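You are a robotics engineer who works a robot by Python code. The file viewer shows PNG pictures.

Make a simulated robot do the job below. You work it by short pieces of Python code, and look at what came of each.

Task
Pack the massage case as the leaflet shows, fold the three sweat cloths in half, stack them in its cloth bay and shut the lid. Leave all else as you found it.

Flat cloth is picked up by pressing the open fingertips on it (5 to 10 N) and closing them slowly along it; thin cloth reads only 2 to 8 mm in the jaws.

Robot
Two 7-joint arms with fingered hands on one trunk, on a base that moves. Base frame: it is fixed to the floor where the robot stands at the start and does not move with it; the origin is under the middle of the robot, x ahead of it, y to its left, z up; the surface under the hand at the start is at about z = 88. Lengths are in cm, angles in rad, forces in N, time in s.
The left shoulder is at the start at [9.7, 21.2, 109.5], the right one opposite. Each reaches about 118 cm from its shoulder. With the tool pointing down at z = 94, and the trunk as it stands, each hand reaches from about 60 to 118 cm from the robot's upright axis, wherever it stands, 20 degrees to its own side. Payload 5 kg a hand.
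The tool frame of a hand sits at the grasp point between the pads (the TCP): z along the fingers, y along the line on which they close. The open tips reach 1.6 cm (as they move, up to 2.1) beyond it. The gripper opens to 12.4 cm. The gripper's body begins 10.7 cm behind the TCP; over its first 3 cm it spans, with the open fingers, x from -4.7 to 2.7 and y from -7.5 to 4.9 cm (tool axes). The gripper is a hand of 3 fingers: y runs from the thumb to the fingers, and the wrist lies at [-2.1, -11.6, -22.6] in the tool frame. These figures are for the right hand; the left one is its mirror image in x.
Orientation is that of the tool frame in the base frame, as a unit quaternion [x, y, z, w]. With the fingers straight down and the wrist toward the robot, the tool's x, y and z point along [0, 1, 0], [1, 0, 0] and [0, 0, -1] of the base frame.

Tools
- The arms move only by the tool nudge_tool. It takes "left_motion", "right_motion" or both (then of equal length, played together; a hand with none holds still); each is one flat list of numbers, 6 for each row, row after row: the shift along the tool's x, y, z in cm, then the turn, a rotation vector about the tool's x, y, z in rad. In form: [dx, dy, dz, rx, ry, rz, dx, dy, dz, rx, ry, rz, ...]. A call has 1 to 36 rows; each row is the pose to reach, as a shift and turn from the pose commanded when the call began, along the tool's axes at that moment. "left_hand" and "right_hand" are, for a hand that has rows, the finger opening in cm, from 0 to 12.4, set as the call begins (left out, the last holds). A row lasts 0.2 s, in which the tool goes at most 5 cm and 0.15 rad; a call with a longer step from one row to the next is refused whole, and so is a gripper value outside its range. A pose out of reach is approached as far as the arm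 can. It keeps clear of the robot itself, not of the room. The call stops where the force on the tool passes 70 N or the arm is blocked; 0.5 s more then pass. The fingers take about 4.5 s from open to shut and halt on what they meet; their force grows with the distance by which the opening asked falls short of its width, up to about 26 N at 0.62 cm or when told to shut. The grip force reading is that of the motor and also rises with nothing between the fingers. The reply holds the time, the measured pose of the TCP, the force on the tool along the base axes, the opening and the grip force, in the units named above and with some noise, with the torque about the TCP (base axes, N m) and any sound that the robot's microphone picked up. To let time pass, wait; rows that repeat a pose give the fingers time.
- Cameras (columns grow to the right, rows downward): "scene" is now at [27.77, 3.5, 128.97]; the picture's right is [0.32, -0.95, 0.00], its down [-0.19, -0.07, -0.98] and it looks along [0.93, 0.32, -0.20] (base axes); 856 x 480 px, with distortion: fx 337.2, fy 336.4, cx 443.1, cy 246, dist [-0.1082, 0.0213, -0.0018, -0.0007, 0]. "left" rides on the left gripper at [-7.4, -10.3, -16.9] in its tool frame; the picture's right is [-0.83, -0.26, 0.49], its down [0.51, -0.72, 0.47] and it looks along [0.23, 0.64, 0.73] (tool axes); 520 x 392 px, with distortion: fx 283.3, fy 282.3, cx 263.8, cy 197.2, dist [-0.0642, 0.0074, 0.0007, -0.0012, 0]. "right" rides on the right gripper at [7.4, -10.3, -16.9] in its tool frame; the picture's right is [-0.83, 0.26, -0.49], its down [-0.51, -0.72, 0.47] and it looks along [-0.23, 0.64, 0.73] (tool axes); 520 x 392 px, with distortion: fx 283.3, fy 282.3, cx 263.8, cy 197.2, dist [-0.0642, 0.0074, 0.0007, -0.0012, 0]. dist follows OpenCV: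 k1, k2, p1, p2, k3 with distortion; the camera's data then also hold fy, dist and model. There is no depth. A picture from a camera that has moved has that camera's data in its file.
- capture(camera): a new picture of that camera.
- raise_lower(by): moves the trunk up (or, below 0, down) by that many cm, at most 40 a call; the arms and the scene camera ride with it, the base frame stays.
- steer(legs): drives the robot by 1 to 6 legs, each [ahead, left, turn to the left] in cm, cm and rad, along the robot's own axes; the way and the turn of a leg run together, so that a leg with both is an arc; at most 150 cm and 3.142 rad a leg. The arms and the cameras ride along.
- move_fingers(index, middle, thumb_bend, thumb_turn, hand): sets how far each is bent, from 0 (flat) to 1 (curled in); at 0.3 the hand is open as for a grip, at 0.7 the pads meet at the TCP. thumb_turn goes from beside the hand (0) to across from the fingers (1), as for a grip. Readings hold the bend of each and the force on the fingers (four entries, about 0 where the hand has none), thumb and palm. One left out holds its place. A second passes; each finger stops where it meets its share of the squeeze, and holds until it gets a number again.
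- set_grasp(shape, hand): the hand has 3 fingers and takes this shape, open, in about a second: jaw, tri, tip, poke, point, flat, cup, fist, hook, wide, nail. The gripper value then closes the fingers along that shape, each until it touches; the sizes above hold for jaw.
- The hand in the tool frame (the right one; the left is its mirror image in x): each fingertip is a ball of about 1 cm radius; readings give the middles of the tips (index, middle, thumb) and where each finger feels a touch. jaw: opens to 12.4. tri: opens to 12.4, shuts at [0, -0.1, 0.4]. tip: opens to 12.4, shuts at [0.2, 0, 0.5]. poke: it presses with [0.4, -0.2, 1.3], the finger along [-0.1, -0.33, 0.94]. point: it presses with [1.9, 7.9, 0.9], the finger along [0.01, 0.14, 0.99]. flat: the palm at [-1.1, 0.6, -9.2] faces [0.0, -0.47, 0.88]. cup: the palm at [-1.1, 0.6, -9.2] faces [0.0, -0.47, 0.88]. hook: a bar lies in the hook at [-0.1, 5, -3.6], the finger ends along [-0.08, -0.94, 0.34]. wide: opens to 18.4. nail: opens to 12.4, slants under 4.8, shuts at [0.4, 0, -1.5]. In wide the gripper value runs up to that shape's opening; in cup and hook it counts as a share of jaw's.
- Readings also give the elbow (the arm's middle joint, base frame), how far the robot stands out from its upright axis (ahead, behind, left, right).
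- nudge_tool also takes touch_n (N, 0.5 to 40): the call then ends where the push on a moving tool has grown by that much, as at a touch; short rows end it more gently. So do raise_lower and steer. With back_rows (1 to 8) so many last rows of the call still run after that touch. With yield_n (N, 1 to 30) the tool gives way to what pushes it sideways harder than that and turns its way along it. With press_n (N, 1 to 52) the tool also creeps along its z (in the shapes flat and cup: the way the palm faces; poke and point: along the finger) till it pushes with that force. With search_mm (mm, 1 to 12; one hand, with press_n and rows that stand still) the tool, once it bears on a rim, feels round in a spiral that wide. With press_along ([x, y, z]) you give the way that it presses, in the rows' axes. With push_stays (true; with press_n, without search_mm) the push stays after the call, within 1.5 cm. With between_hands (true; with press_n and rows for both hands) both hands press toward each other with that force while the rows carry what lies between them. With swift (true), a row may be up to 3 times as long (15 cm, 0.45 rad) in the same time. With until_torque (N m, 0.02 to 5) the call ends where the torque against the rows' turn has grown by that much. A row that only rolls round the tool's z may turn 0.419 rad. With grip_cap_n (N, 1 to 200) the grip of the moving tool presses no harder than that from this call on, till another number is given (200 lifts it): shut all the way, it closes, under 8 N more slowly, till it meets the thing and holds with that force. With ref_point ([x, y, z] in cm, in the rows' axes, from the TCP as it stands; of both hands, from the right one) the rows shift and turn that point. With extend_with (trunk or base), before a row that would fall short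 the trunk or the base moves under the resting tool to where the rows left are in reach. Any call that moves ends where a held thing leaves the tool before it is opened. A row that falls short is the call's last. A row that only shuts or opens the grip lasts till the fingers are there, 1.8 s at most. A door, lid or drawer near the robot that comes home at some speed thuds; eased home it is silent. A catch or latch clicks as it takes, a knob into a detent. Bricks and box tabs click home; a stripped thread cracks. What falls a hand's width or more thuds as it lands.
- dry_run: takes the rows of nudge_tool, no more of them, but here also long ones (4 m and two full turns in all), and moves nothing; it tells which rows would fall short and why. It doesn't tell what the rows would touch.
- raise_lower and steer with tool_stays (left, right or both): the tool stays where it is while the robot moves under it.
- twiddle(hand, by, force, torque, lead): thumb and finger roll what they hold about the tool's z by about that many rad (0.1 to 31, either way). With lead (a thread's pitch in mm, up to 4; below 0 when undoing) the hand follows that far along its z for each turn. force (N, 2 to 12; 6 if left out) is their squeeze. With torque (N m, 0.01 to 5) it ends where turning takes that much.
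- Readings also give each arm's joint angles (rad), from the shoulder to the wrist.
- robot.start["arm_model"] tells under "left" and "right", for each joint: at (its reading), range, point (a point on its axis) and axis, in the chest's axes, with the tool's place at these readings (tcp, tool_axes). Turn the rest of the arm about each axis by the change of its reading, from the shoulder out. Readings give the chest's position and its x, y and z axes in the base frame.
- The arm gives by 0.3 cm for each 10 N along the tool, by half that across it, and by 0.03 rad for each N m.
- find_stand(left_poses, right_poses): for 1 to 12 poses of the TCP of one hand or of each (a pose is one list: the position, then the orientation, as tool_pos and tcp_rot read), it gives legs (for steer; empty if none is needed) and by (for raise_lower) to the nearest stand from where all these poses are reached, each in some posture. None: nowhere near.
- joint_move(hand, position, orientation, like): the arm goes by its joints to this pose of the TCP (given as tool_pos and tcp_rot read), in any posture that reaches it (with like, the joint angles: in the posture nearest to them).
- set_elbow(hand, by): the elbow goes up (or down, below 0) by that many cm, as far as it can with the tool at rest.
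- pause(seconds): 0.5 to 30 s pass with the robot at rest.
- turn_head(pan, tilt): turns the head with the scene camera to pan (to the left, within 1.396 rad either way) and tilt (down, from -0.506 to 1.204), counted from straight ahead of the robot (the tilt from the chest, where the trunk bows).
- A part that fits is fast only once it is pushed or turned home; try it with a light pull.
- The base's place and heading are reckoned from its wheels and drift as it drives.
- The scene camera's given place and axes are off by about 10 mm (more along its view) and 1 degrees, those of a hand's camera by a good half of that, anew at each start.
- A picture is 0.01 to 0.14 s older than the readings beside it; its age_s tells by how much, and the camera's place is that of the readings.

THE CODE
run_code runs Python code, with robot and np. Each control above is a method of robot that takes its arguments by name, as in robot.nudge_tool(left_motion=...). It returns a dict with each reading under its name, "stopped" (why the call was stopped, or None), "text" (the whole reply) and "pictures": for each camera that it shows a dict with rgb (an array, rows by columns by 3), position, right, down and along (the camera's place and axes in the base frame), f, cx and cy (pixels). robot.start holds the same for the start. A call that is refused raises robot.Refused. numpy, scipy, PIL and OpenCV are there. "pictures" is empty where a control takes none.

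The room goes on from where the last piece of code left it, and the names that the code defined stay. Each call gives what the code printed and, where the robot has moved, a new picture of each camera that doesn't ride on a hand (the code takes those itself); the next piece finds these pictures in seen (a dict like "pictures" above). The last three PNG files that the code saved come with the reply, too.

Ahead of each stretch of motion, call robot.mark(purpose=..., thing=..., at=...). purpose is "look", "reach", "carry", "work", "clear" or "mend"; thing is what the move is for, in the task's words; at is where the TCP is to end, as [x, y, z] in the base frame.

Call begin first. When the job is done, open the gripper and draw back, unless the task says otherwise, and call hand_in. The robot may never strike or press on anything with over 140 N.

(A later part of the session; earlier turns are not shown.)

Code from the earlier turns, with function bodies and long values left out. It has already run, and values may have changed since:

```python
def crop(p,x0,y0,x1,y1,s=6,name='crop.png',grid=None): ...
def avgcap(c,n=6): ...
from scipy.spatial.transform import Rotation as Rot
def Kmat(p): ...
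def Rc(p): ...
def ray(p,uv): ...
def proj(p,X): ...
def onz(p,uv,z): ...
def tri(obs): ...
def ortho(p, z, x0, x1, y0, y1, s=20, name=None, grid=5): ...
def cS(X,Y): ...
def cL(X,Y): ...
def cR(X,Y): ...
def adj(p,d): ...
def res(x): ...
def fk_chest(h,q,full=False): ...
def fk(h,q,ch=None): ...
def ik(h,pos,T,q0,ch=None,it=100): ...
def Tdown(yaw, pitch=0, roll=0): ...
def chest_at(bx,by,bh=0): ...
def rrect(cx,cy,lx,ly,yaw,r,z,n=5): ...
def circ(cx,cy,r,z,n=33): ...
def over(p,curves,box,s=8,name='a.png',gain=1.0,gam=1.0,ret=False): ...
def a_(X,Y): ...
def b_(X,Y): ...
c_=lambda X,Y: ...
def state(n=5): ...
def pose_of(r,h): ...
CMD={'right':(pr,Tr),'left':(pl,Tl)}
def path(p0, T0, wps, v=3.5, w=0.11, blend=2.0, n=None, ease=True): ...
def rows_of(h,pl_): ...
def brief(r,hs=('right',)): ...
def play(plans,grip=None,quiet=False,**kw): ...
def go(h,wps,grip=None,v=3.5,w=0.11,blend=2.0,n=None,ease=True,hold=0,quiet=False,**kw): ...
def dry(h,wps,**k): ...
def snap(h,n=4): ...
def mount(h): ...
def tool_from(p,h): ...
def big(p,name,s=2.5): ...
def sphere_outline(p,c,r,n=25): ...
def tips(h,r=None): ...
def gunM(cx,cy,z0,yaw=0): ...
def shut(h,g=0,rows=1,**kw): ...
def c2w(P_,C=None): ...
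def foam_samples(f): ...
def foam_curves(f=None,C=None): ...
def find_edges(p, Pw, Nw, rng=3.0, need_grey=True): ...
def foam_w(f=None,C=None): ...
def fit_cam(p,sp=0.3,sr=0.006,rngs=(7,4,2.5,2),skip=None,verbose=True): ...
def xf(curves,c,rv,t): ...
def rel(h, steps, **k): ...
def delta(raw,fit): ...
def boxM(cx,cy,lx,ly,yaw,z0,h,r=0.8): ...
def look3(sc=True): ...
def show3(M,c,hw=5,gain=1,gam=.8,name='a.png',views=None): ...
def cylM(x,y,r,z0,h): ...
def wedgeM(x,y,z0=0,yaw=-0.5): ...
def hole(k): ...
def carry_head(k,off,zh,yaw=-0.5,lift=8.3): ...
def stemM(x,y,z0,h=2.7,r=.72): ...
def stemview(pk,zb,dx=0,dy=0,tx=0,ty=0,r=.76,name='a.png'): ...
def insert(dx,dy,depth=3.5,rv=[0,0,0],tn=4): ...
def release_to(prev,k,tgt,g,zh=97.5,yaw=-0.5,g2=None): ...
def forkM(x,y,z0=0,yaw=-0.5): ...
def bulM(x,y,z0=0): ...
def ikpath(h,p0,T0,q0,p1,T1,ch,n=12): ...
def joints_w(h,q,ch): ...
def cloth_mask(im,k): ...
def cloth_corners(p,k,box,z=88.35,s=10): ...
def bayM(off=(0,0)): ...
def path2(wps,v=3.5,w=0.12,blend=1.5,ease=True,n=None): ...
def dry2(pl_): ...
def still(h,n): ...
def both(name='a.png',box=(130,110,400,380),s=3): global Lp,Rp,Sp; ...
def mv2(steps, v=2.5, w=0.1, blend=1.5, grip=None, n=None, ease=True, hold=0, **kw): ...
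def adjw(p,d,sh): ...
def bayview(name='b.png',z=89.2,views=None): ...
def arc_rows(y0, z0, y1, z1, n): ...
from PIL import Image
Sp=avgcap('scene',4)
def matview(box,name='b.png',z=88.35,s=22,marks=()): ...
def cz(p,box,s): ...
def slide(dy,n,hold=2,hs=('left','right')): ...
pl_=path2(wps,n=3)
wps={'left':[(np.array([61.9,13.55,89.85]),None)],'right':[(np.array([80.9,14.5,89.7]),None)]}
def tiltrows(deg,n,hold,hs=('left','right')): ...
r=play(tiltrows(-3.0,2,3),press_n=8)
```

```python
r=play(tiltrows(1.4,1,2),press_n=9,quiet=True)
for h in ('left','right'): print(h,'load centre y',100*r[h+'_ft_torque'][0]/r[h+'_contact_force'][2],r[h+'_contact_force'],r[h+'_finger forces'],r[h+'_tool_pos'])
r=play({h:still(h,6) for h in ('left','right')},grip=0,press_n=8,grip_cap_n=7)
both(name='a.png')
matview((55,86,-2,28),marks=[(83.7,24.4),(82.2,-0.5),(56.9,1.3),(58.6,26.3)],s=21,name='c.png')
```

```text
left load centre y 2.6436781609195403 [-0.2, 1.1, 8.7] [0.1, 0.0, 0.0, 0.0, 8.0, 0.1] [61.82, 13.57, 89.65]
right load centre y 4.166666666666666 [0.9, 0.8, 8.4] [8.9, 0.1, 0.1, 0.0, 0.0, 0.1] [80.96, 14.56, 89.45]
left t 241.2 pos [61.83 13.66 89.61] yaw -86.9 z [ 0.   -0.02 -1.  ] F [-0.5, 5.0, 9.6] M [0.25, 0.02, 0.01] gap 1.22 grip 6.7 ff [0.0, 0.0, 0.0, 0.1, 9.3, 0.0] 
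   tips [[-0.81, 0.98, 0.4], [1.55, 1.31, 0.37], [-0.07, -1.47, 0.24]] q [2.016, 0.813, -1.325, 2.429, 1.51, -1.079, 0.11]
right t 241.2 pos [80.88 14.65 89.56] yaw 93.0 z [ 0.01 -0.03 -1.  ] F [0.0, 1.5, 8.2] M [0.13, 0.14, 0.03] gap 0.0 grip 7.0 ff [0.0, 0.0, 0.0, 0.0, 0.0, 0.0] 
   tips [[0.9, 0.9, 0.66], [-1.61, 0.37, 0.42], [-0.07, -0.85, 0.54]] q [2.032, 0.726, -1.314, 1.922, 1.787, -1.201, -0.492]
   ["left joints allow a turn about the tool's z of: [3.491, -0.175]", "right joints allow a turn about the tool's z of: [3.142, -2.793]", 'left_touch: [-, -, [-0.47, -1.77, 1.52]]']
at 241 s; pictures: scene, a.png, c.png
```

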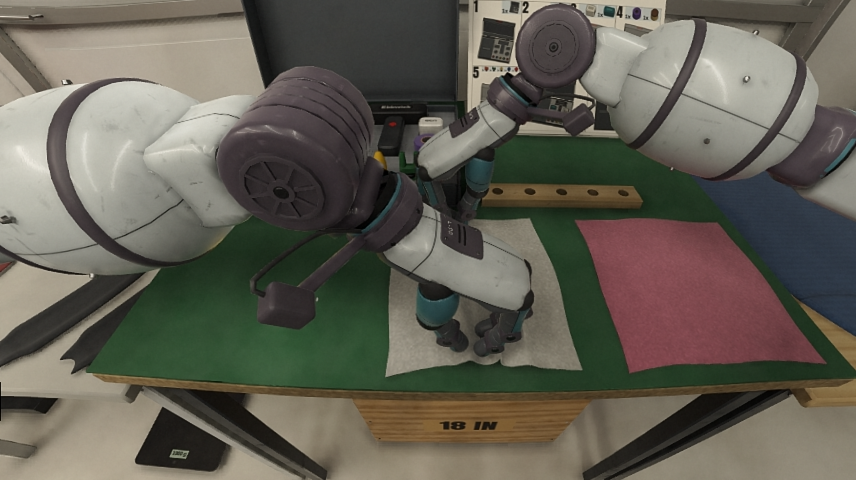

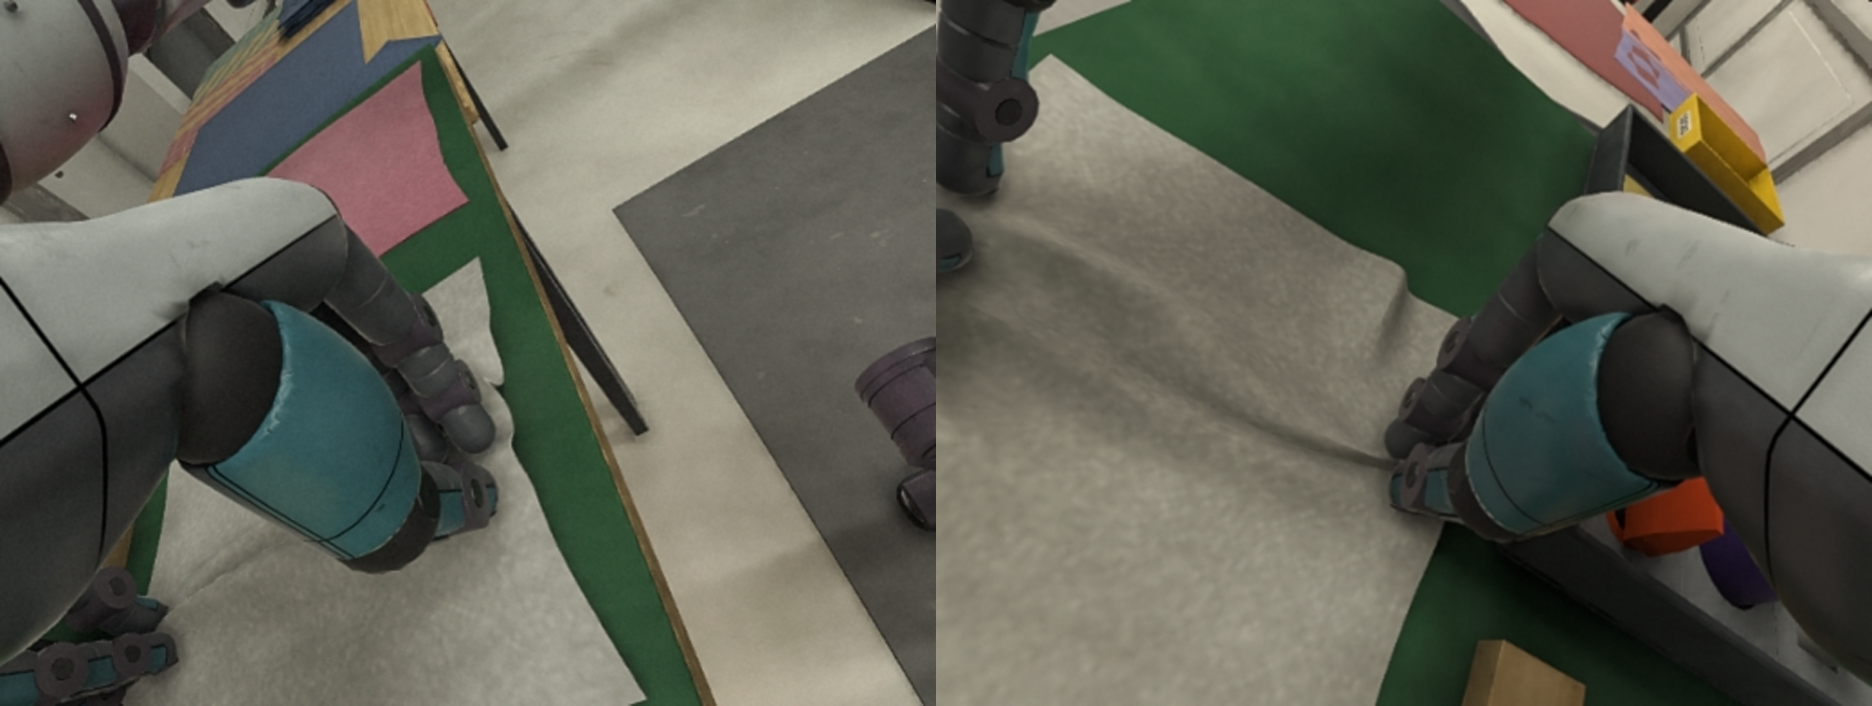

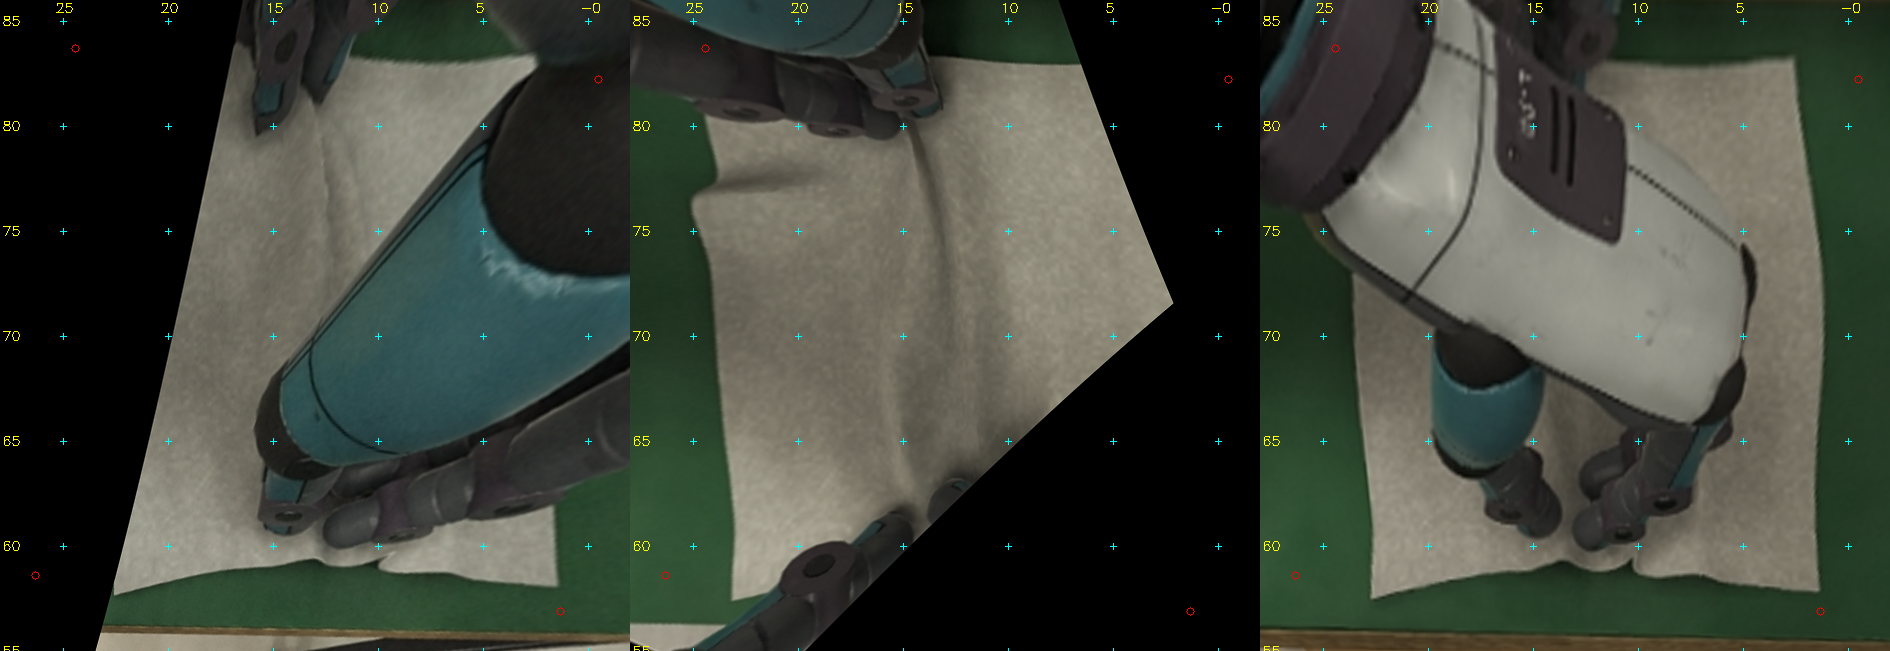

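```python
r=play({h:still(h,2) for h in ('left','right')},grip={'right':0,'left':2.6},grip_cap_n=20)
wps={'left':[(CMD['left'][0]+np.array([0,0,3.6]),Tdown(-88))],'right':[(CMD['right'][0]+np.array([0.3,-0.4,4.0]),Tdown(92))]}
r=play(path2(wps,n=6))
both(name='a.png')
matview((55,86,-2,28),marks=[(83.7,24.4),(82.2,-0.5),(56.9,1.3),(58.6,26.3)],s=21,name='c.png')
```

```text
left t 244.4 pos [61.87 13.51 89.7 ] yaw -86.8 z [-0.   -0.03 -1.  ] F [-0.3, -1.2, 4.3] M [0.14, -0.01, 0.02] gap 2.53 grip 0.0 ff [0.0, 0.0, 0.0, 0.1, 3.3, 0.1] 
   tips [[-0.89, 2.18, 0.5], [1.47, 2.33, 0.38], [0.01, -2.23, 0.21]] q [2.012, 0.815, -1.321, 2.424, 1.518, -1.073, 0.106]
right t 244.4 pos [80.88 14.56 89.48] yaw 93.1 z [ 0.   -0.03 -1.  ] F [-1.3, 0.5, 7.2] M [0.19, 0.15, 0.02] gap 0.0 grip 20.5 ff [1.3, 0.1, 0.0, 0.0, 0.0, 0.0] 
   tips [[1.0, 0.79, 0.54], [-1.57, -0.03, 0.34], [-0.11, -0.74, 0.42]] q [2.032, 0.726, -1.314, 1.922, 1.789, -1.201, -0.492]
   ["left joints allow a turn about the tool's z of: [3.491, -0.175]", "right joints allow a turn about the tool's z of: [3.142, -2.793]", 'left_touch: [-, -, [-0.48, -2.6, 1.56]]', 'right_touch: [[1.45, 1.06, 1.7], -, -]']
left t 246.0 pos [61.93 13.53 92.81] yaw -88.2 z [-0.   -0.01 -1.  ] F [-0.1, -0.3, -0.3] M [0.03, -0.01, 0.01] gap 2.76 grip 0.0 ff [0.1, 0.1, 0.0, 0.1, 0.0, 0.0] 
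   tips [[-0.89, 2.18, 0.5], [1.47, 2.33, 0.38], [-0.11, -2.39, 0.35]] q [2.063, 0.794, -1.279, 2.409, 1.606, -1.121, 0.093]
right t 246.0 pos [81.21 14.12 93.1 ] yaw 92.1 z [-0.    0.01 -1.  ] F [0.2, -0.1, -0.6] M [0.06, 0.05, 0.02] gap 0.0 grip 19.8 ff [0.0, 0.0, 0.0, 0.0, 0.1, 0.0] 
   tips [[0.85, 0.81, 0.62], [-1.57, -0.03, 0.34], [-0.11, -0.74, 0.42]] q [2.049, 0.738, -1.264, 1.913, 1.838, -1.222, -0.482]
   ["left joints allow a turn about the tool's z of: [3.491, -0.349]", "right joints allow a turn about the tool's z of: [3.491, -2.618]"]
at 246 s; pictures: scene, a.png, c.png
```

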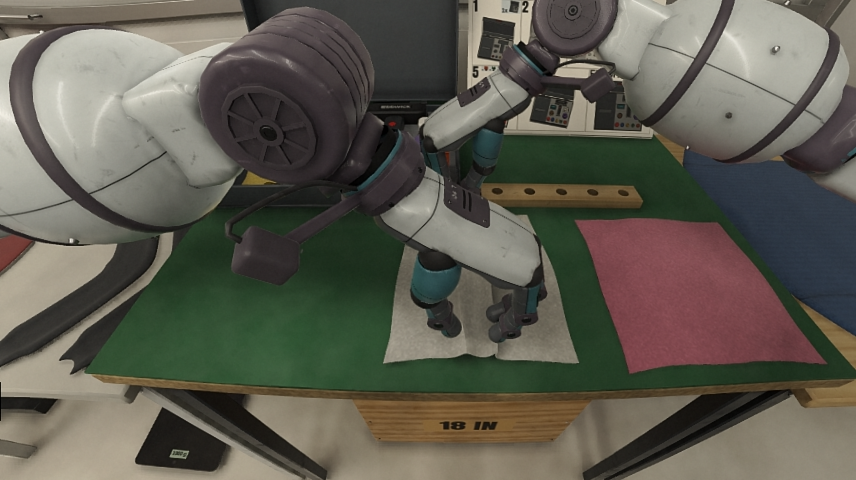

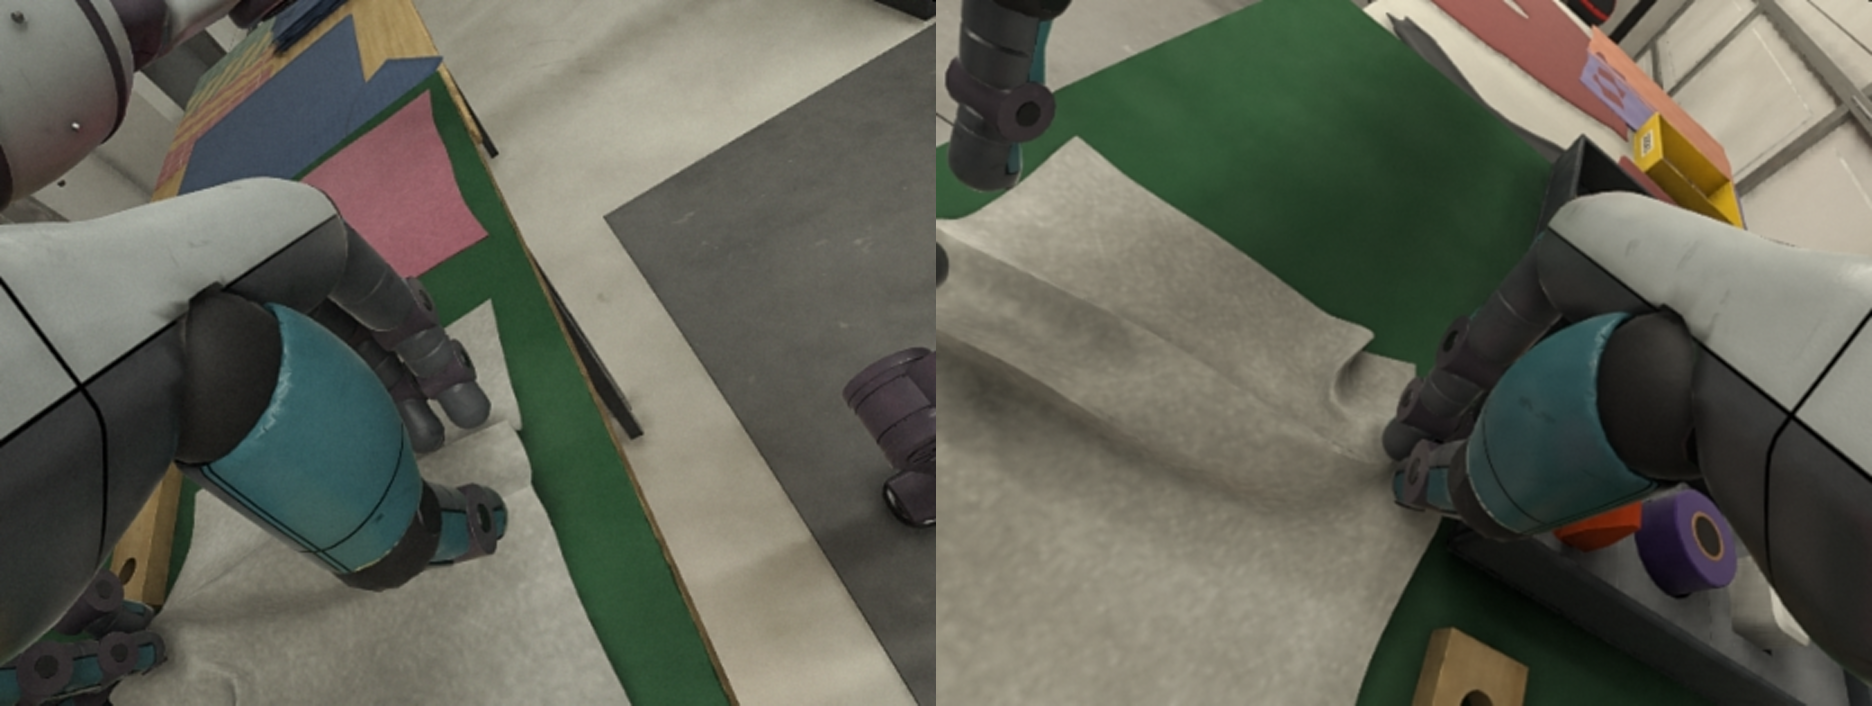

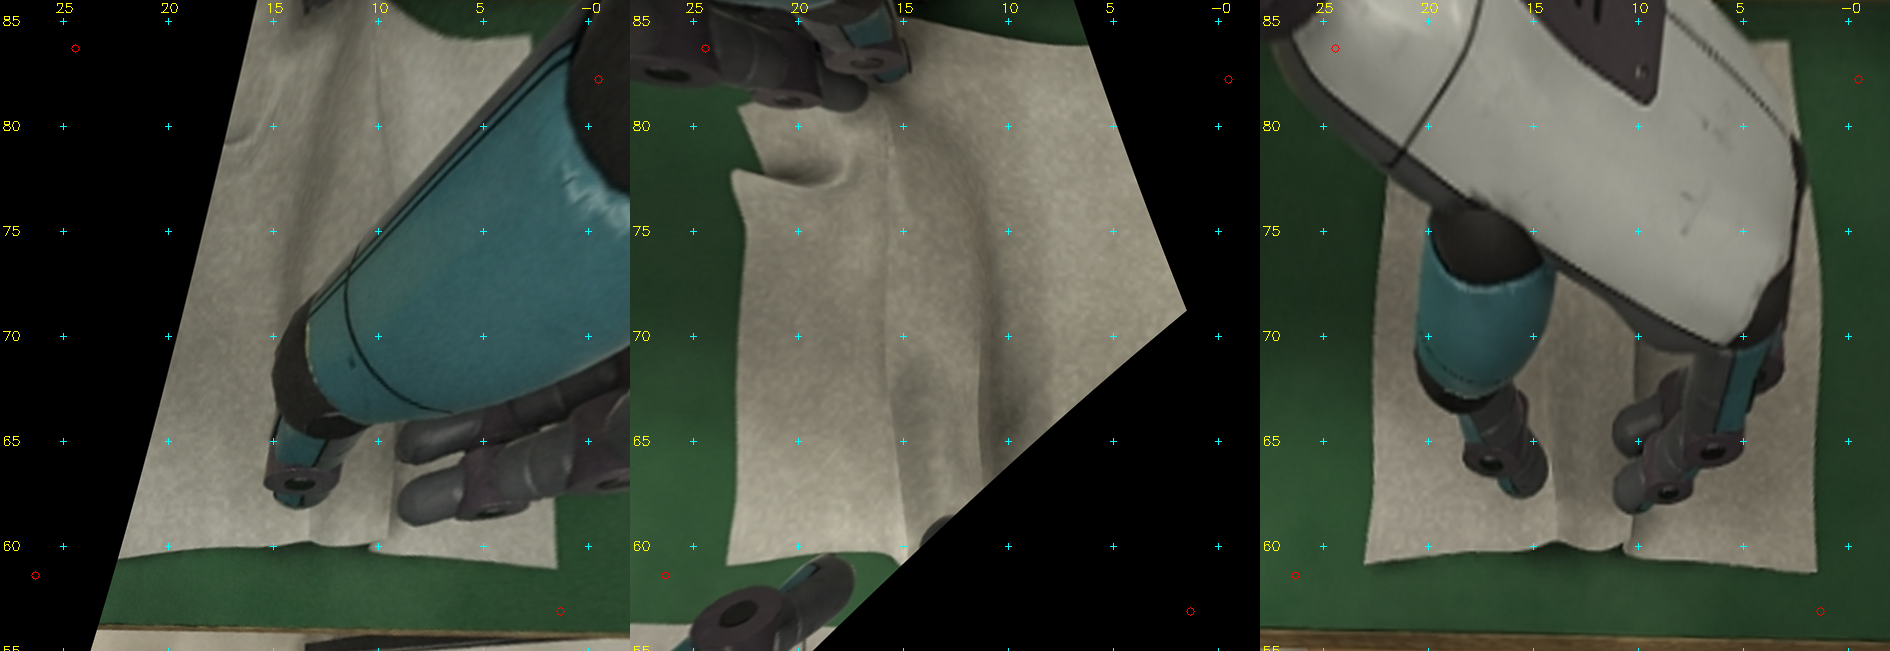

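```python
r=go('left',[(np.array([62.9,11.75,92.0]),Tdown(-87)),(np.array([62.9,11.75,89.85]),None)],grip=2.4,v=1.2,blend=0.5,quiet=True)
r=play({'left':still('left',5)},press_n=8)
print('load centre y',100*r['left_ft_torque'][0]/r['left_contact_force'][2])
both(name='a.png')
matview((55,86,-2,28),marks=[],s=21,name='c.png')
```

```text
left t 249.4 pos [62.81 11.71 89.68] yaw -87.3 z [-0.  0. -1.] F [0.4, 0.2, 7.2] M [0.08, -0.03, 0.02] gap 2.55 grip 0.1 ff [0.0, 0.1, 0.0, 0.0, 0.0, 0.0] 
   tips [[-0.75, 2.08, 0.48], [1.48, 2.08, 0.45], [0.0, -2.34, 0.28]] q [2.032, 0.75, -1.337, 2.384, 1.508, -1.103, 0.126]
   ["left joints allow a turn about the tool's z of: [1.745, -0.524]"]
load centre y 1.1111111111111112
at 249 s; pictures: scene, a.png, c.png
```

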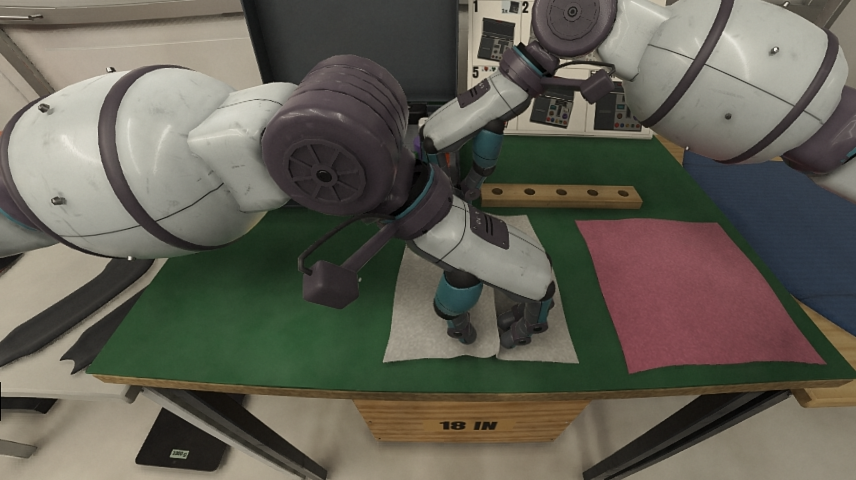

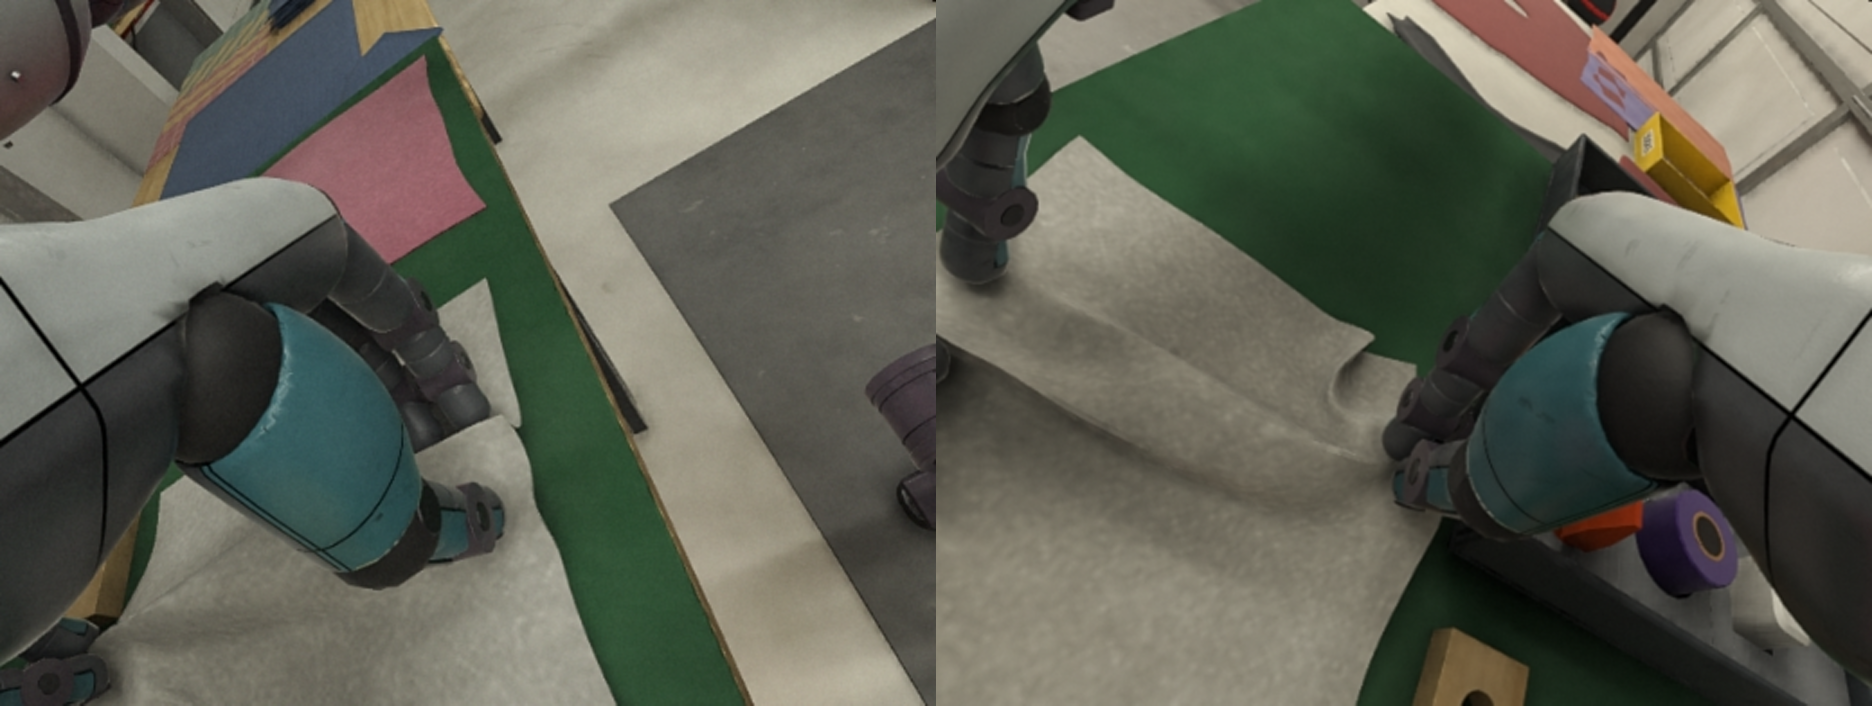

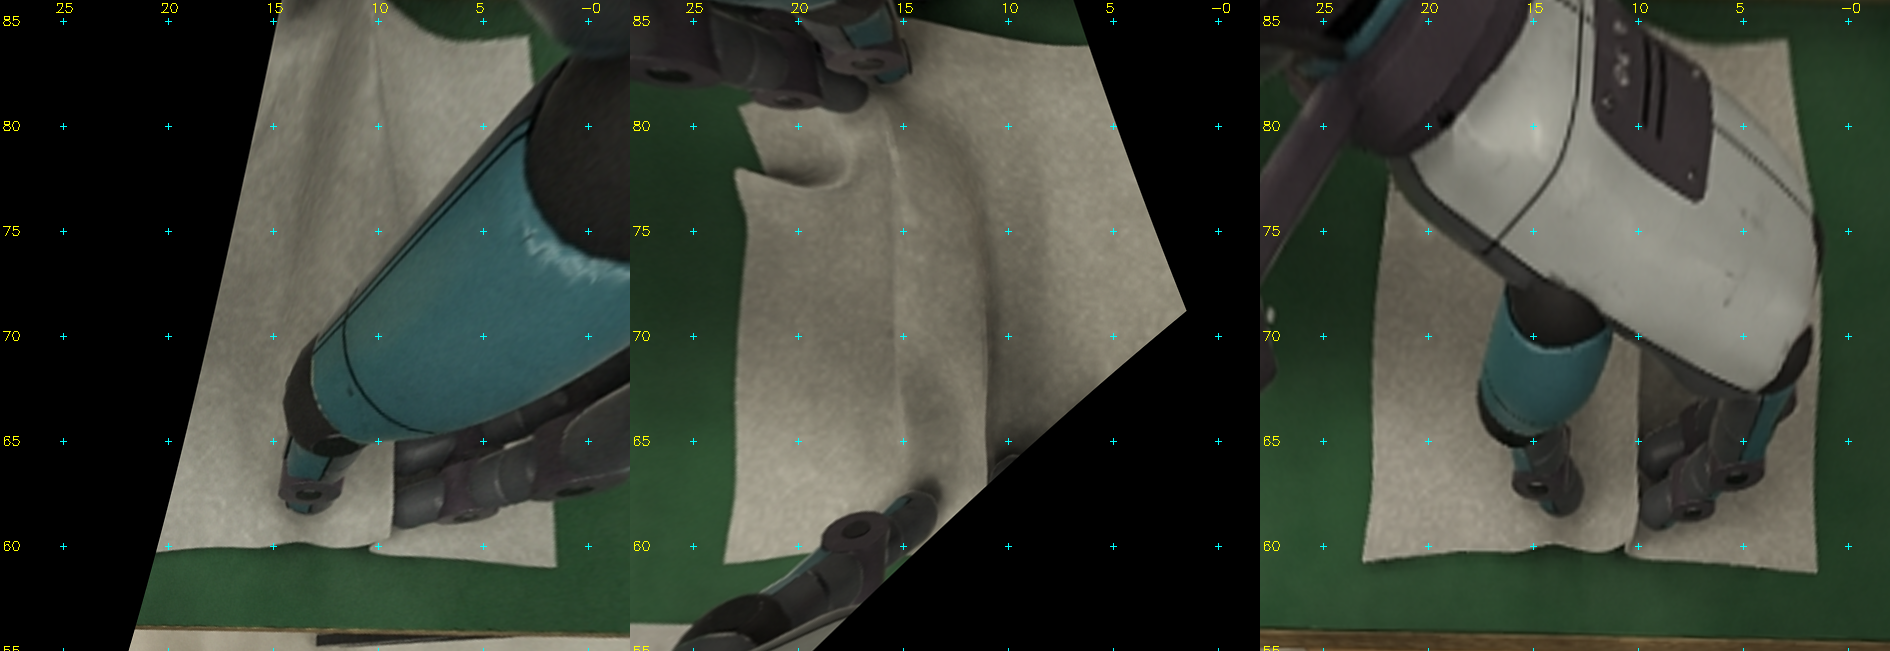

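```python
r=play({'left':still('left',4)},grip=0,press_n=6)
both(name='a.png')
La=avgcap('left',6); Sa=avgcap('scene',6)
Image.fromarray(np.hstack([cz(La,(220,190,320,290),9),cz(Sa,(440,300,540,400),9)])).save('b.png')
```

```text
left t 252.0 pos [62.87 11.65 89.69] yaw -87.1 z [ 0.  0. -1.] F [0.3, 0.3, 5.0] M [0.04, -0.05, 0.02] gap 0.0 grip 20.4 ff [0.0, 0.0, 0.0, 0.0, 0.0, 0.1] 
   tips [[-0.98, 1.44, 0.37], [1.46, 0.67, 0.61], [-0.2, -0.45, 0.34]] q [2.03, 0.75, -1.335, 2.384, 1.503, -1.101, 0.126]
   ["left joints allow a turn about the tool's z of: [1.745, -0.524]"]
at 252 s; pictures: scene, a.png, b.png
```

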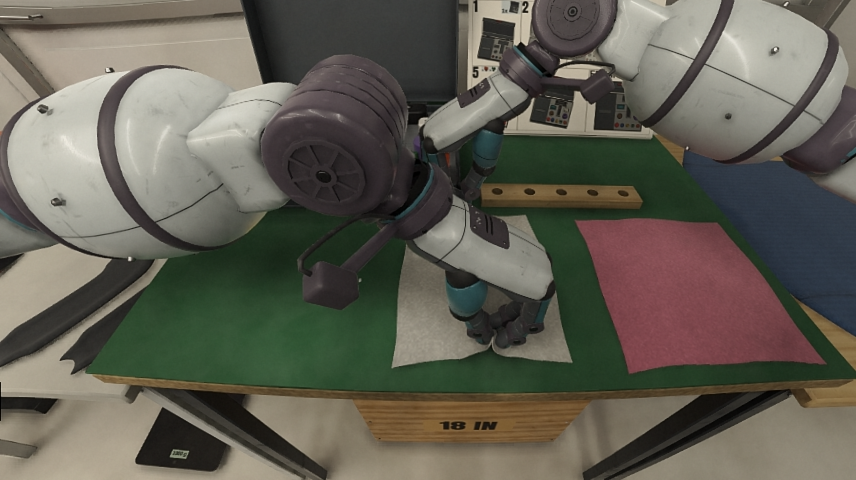

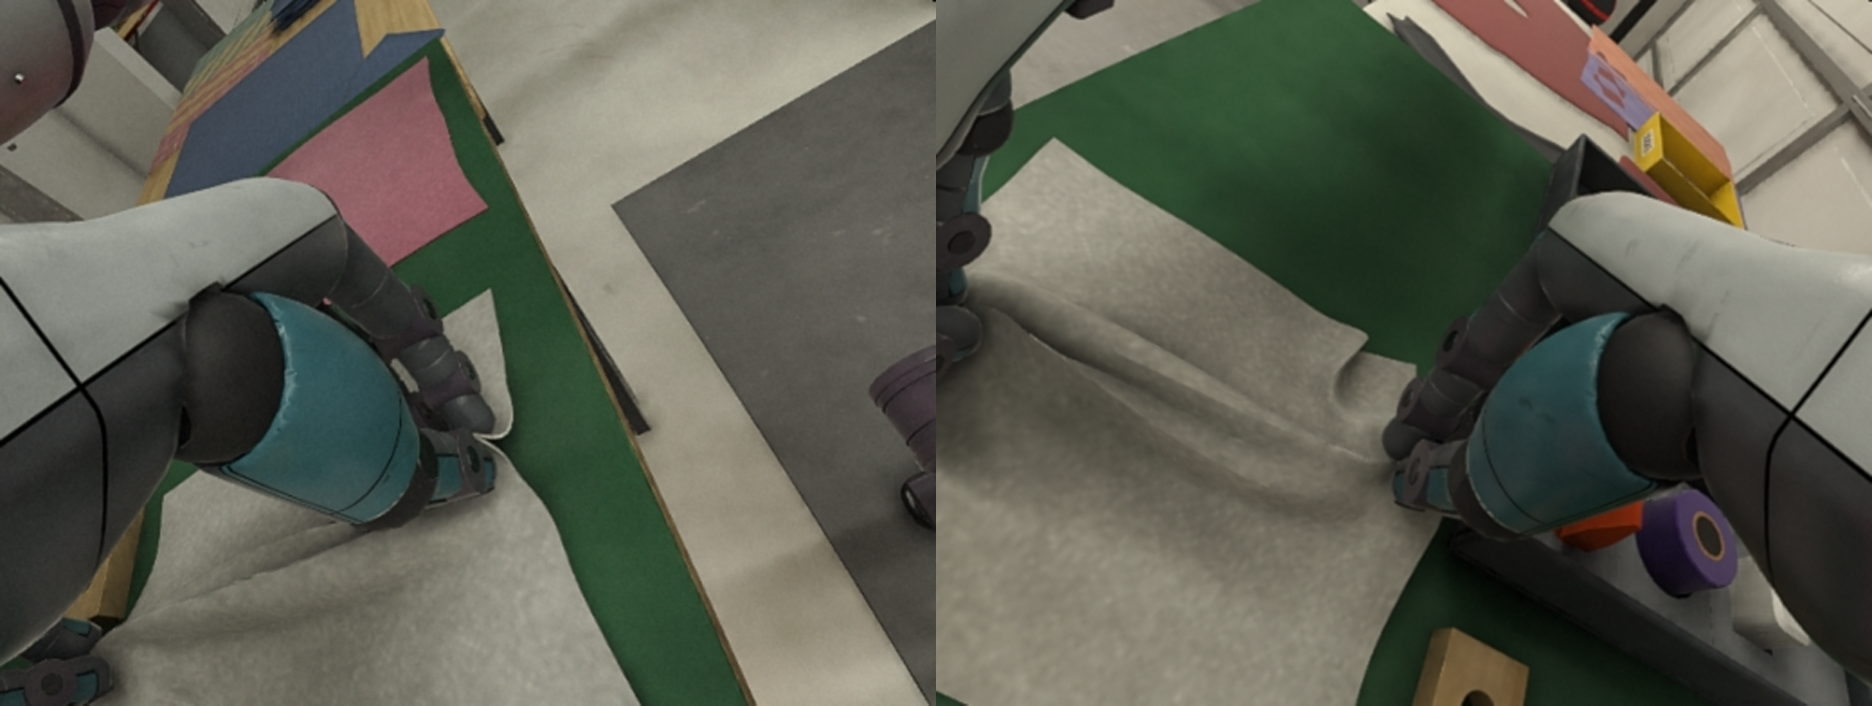

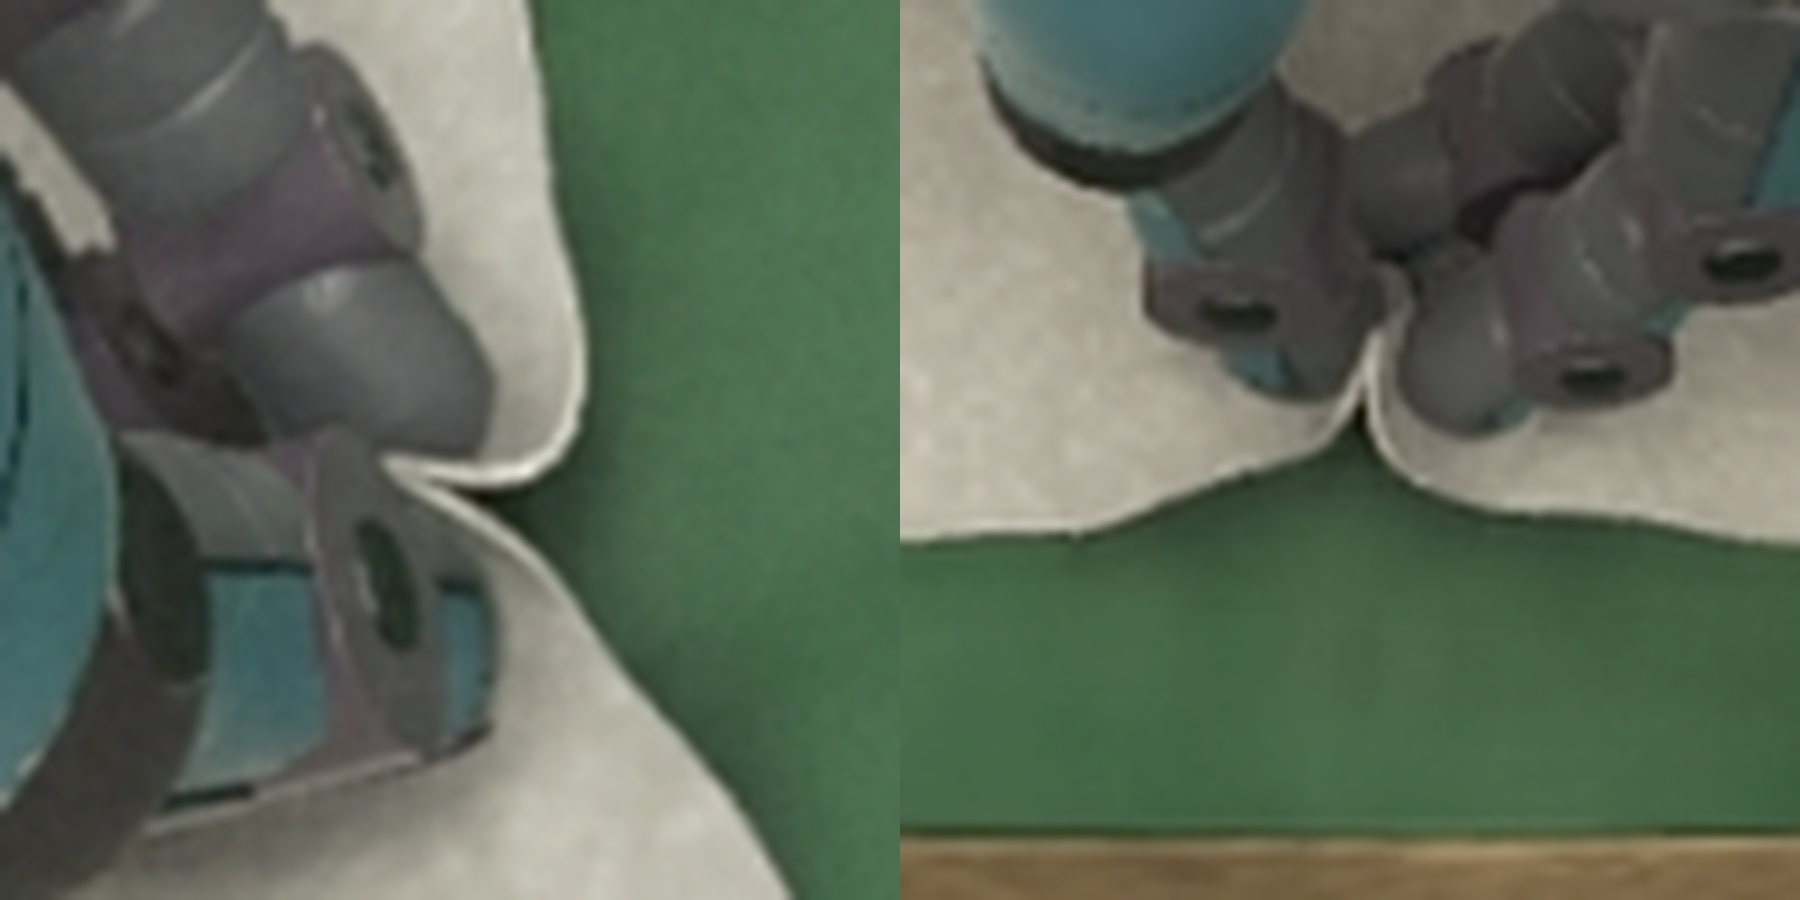

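```python
robot.mark(purpose='work',thing='grey sweat cloth (lift so that it folds in half)',at=[81.7,13.0,107.0])
wps={'left':[(np.array([62.8,12.0,94.5]),Tdown(-88)),(np.array([62.75,13.4,107.0]),Tdown(-90))],
     'right':[(np.array([81.4,13.9,95.5]),Tdown(92)),(np.array([81.7,13.0,107.0]),Tdown(90))]}
r=play(path2(wps,v=1.9,blend=1.0))
both(name='a.png')
```

```text
left t 254.8 pos [ 62.7   13.47 106.71] yaw -89.7 z [-0. -0. -1.] F [-0.1, -0.5, -0.6] M [0.04, -0.04, 0.02] gap 0.0 grip 20.0 ff [0.1, 0.1, 0.1, 0.1, 0.1, 0.0] 
   tips [[-0.98, 1.44, 0.37], [1.46, 0.67, 0.61], [-0.25, -0.43, 0.35]] q [2.257, 0.733, -1.126, 2.281, 1.899, -1.257, 0.072]
right t 254.8 pos [ 81.77  12.96 107.  ] yaw 90.0 z [-0.  0. -1.] F [0.0, 0.0, -0.8] M [0.06, 0.08, 0.04] gap 0.0 grip 19.9 ff [0.0, 0.1, 0.0, 0.1, 0.0, 0.0] 
   tips [[0.85, 0.81, 0.62], [-1.57, -0.03, 0.34], [-0.11, -0.74, 0.42]] q [2.231, 0.71, -1.19, 1.829, 1.974, -1.361, -0.408]
   ["left joints allow a turn about the tool's z of: [3.142, -2.793]", "right joints allow a turn about the tool's z of: [3.491, -2.443]"]
at 261 s; pictures: scene, a.png
```

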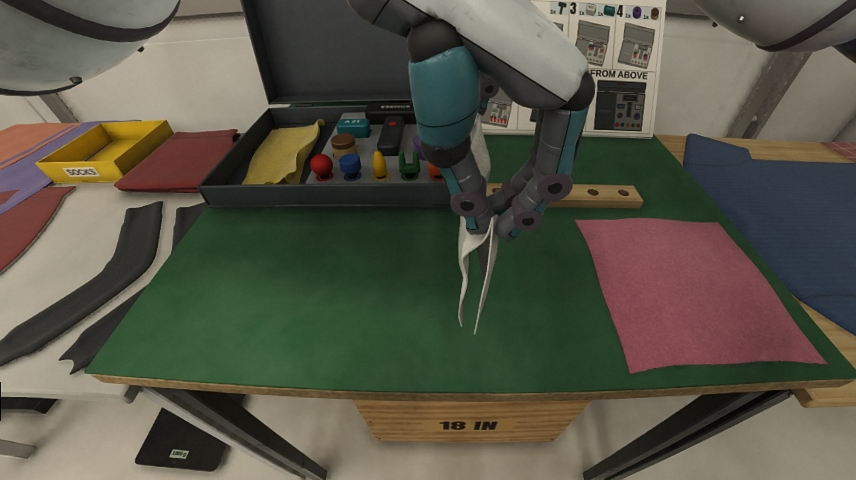

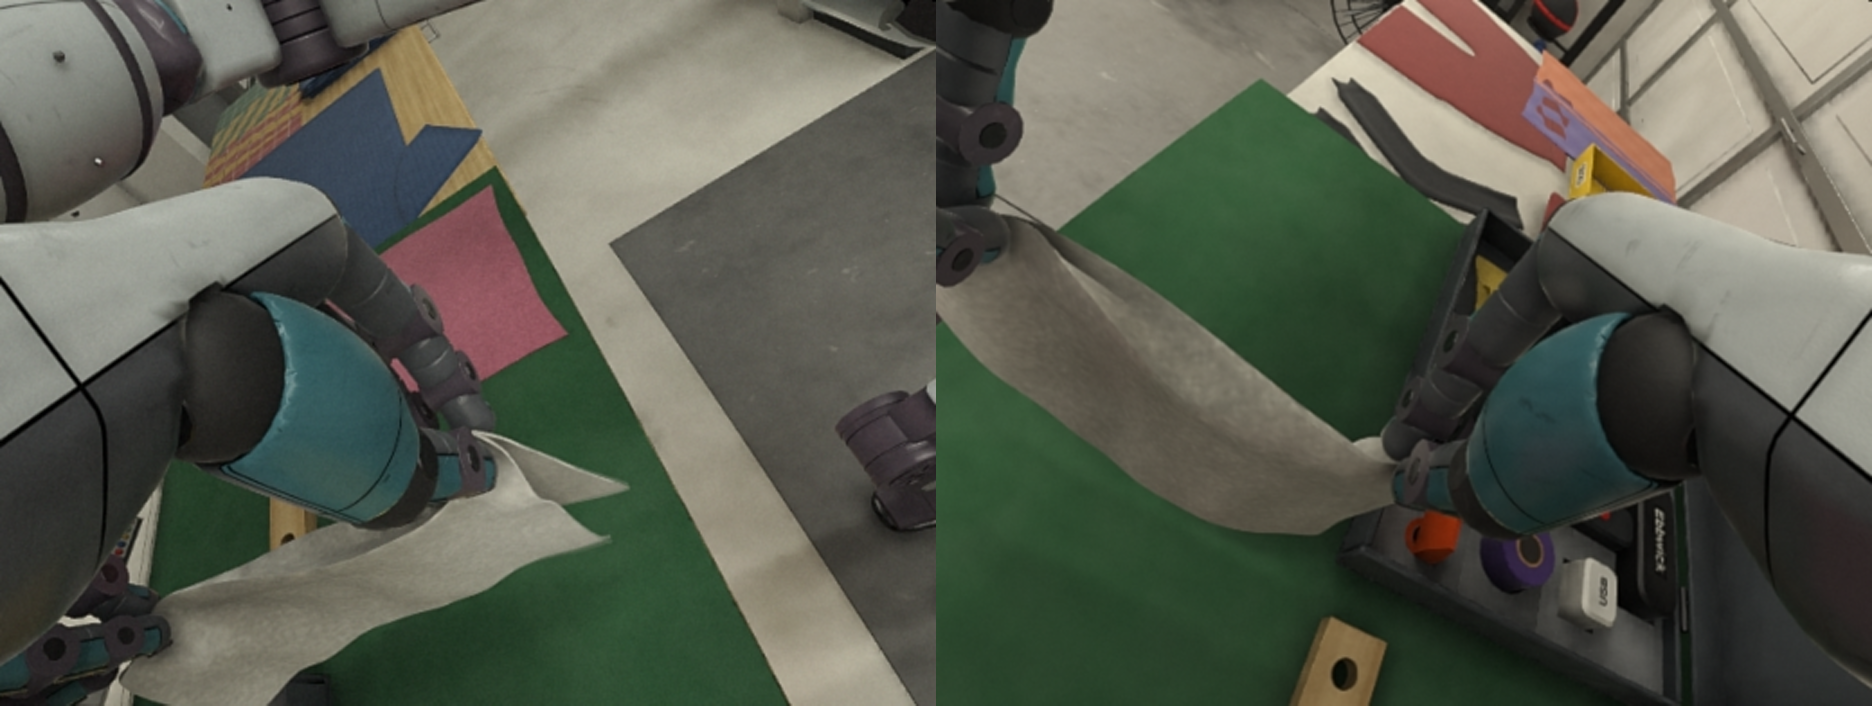

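```python
both(name='a.png')
Image.fromarray(np.hstack([cz(Lp,(40,200,380,392),3.2)[:614],cz(Sp,(420,100,540,350),2.46)[:614]])).save('b.png')
Image.fromarray(cz(Rp,(0,80,300,320),4)).save('c.png')
```

```text
at 270 s; pictures: a.png, b.png, c.png
```

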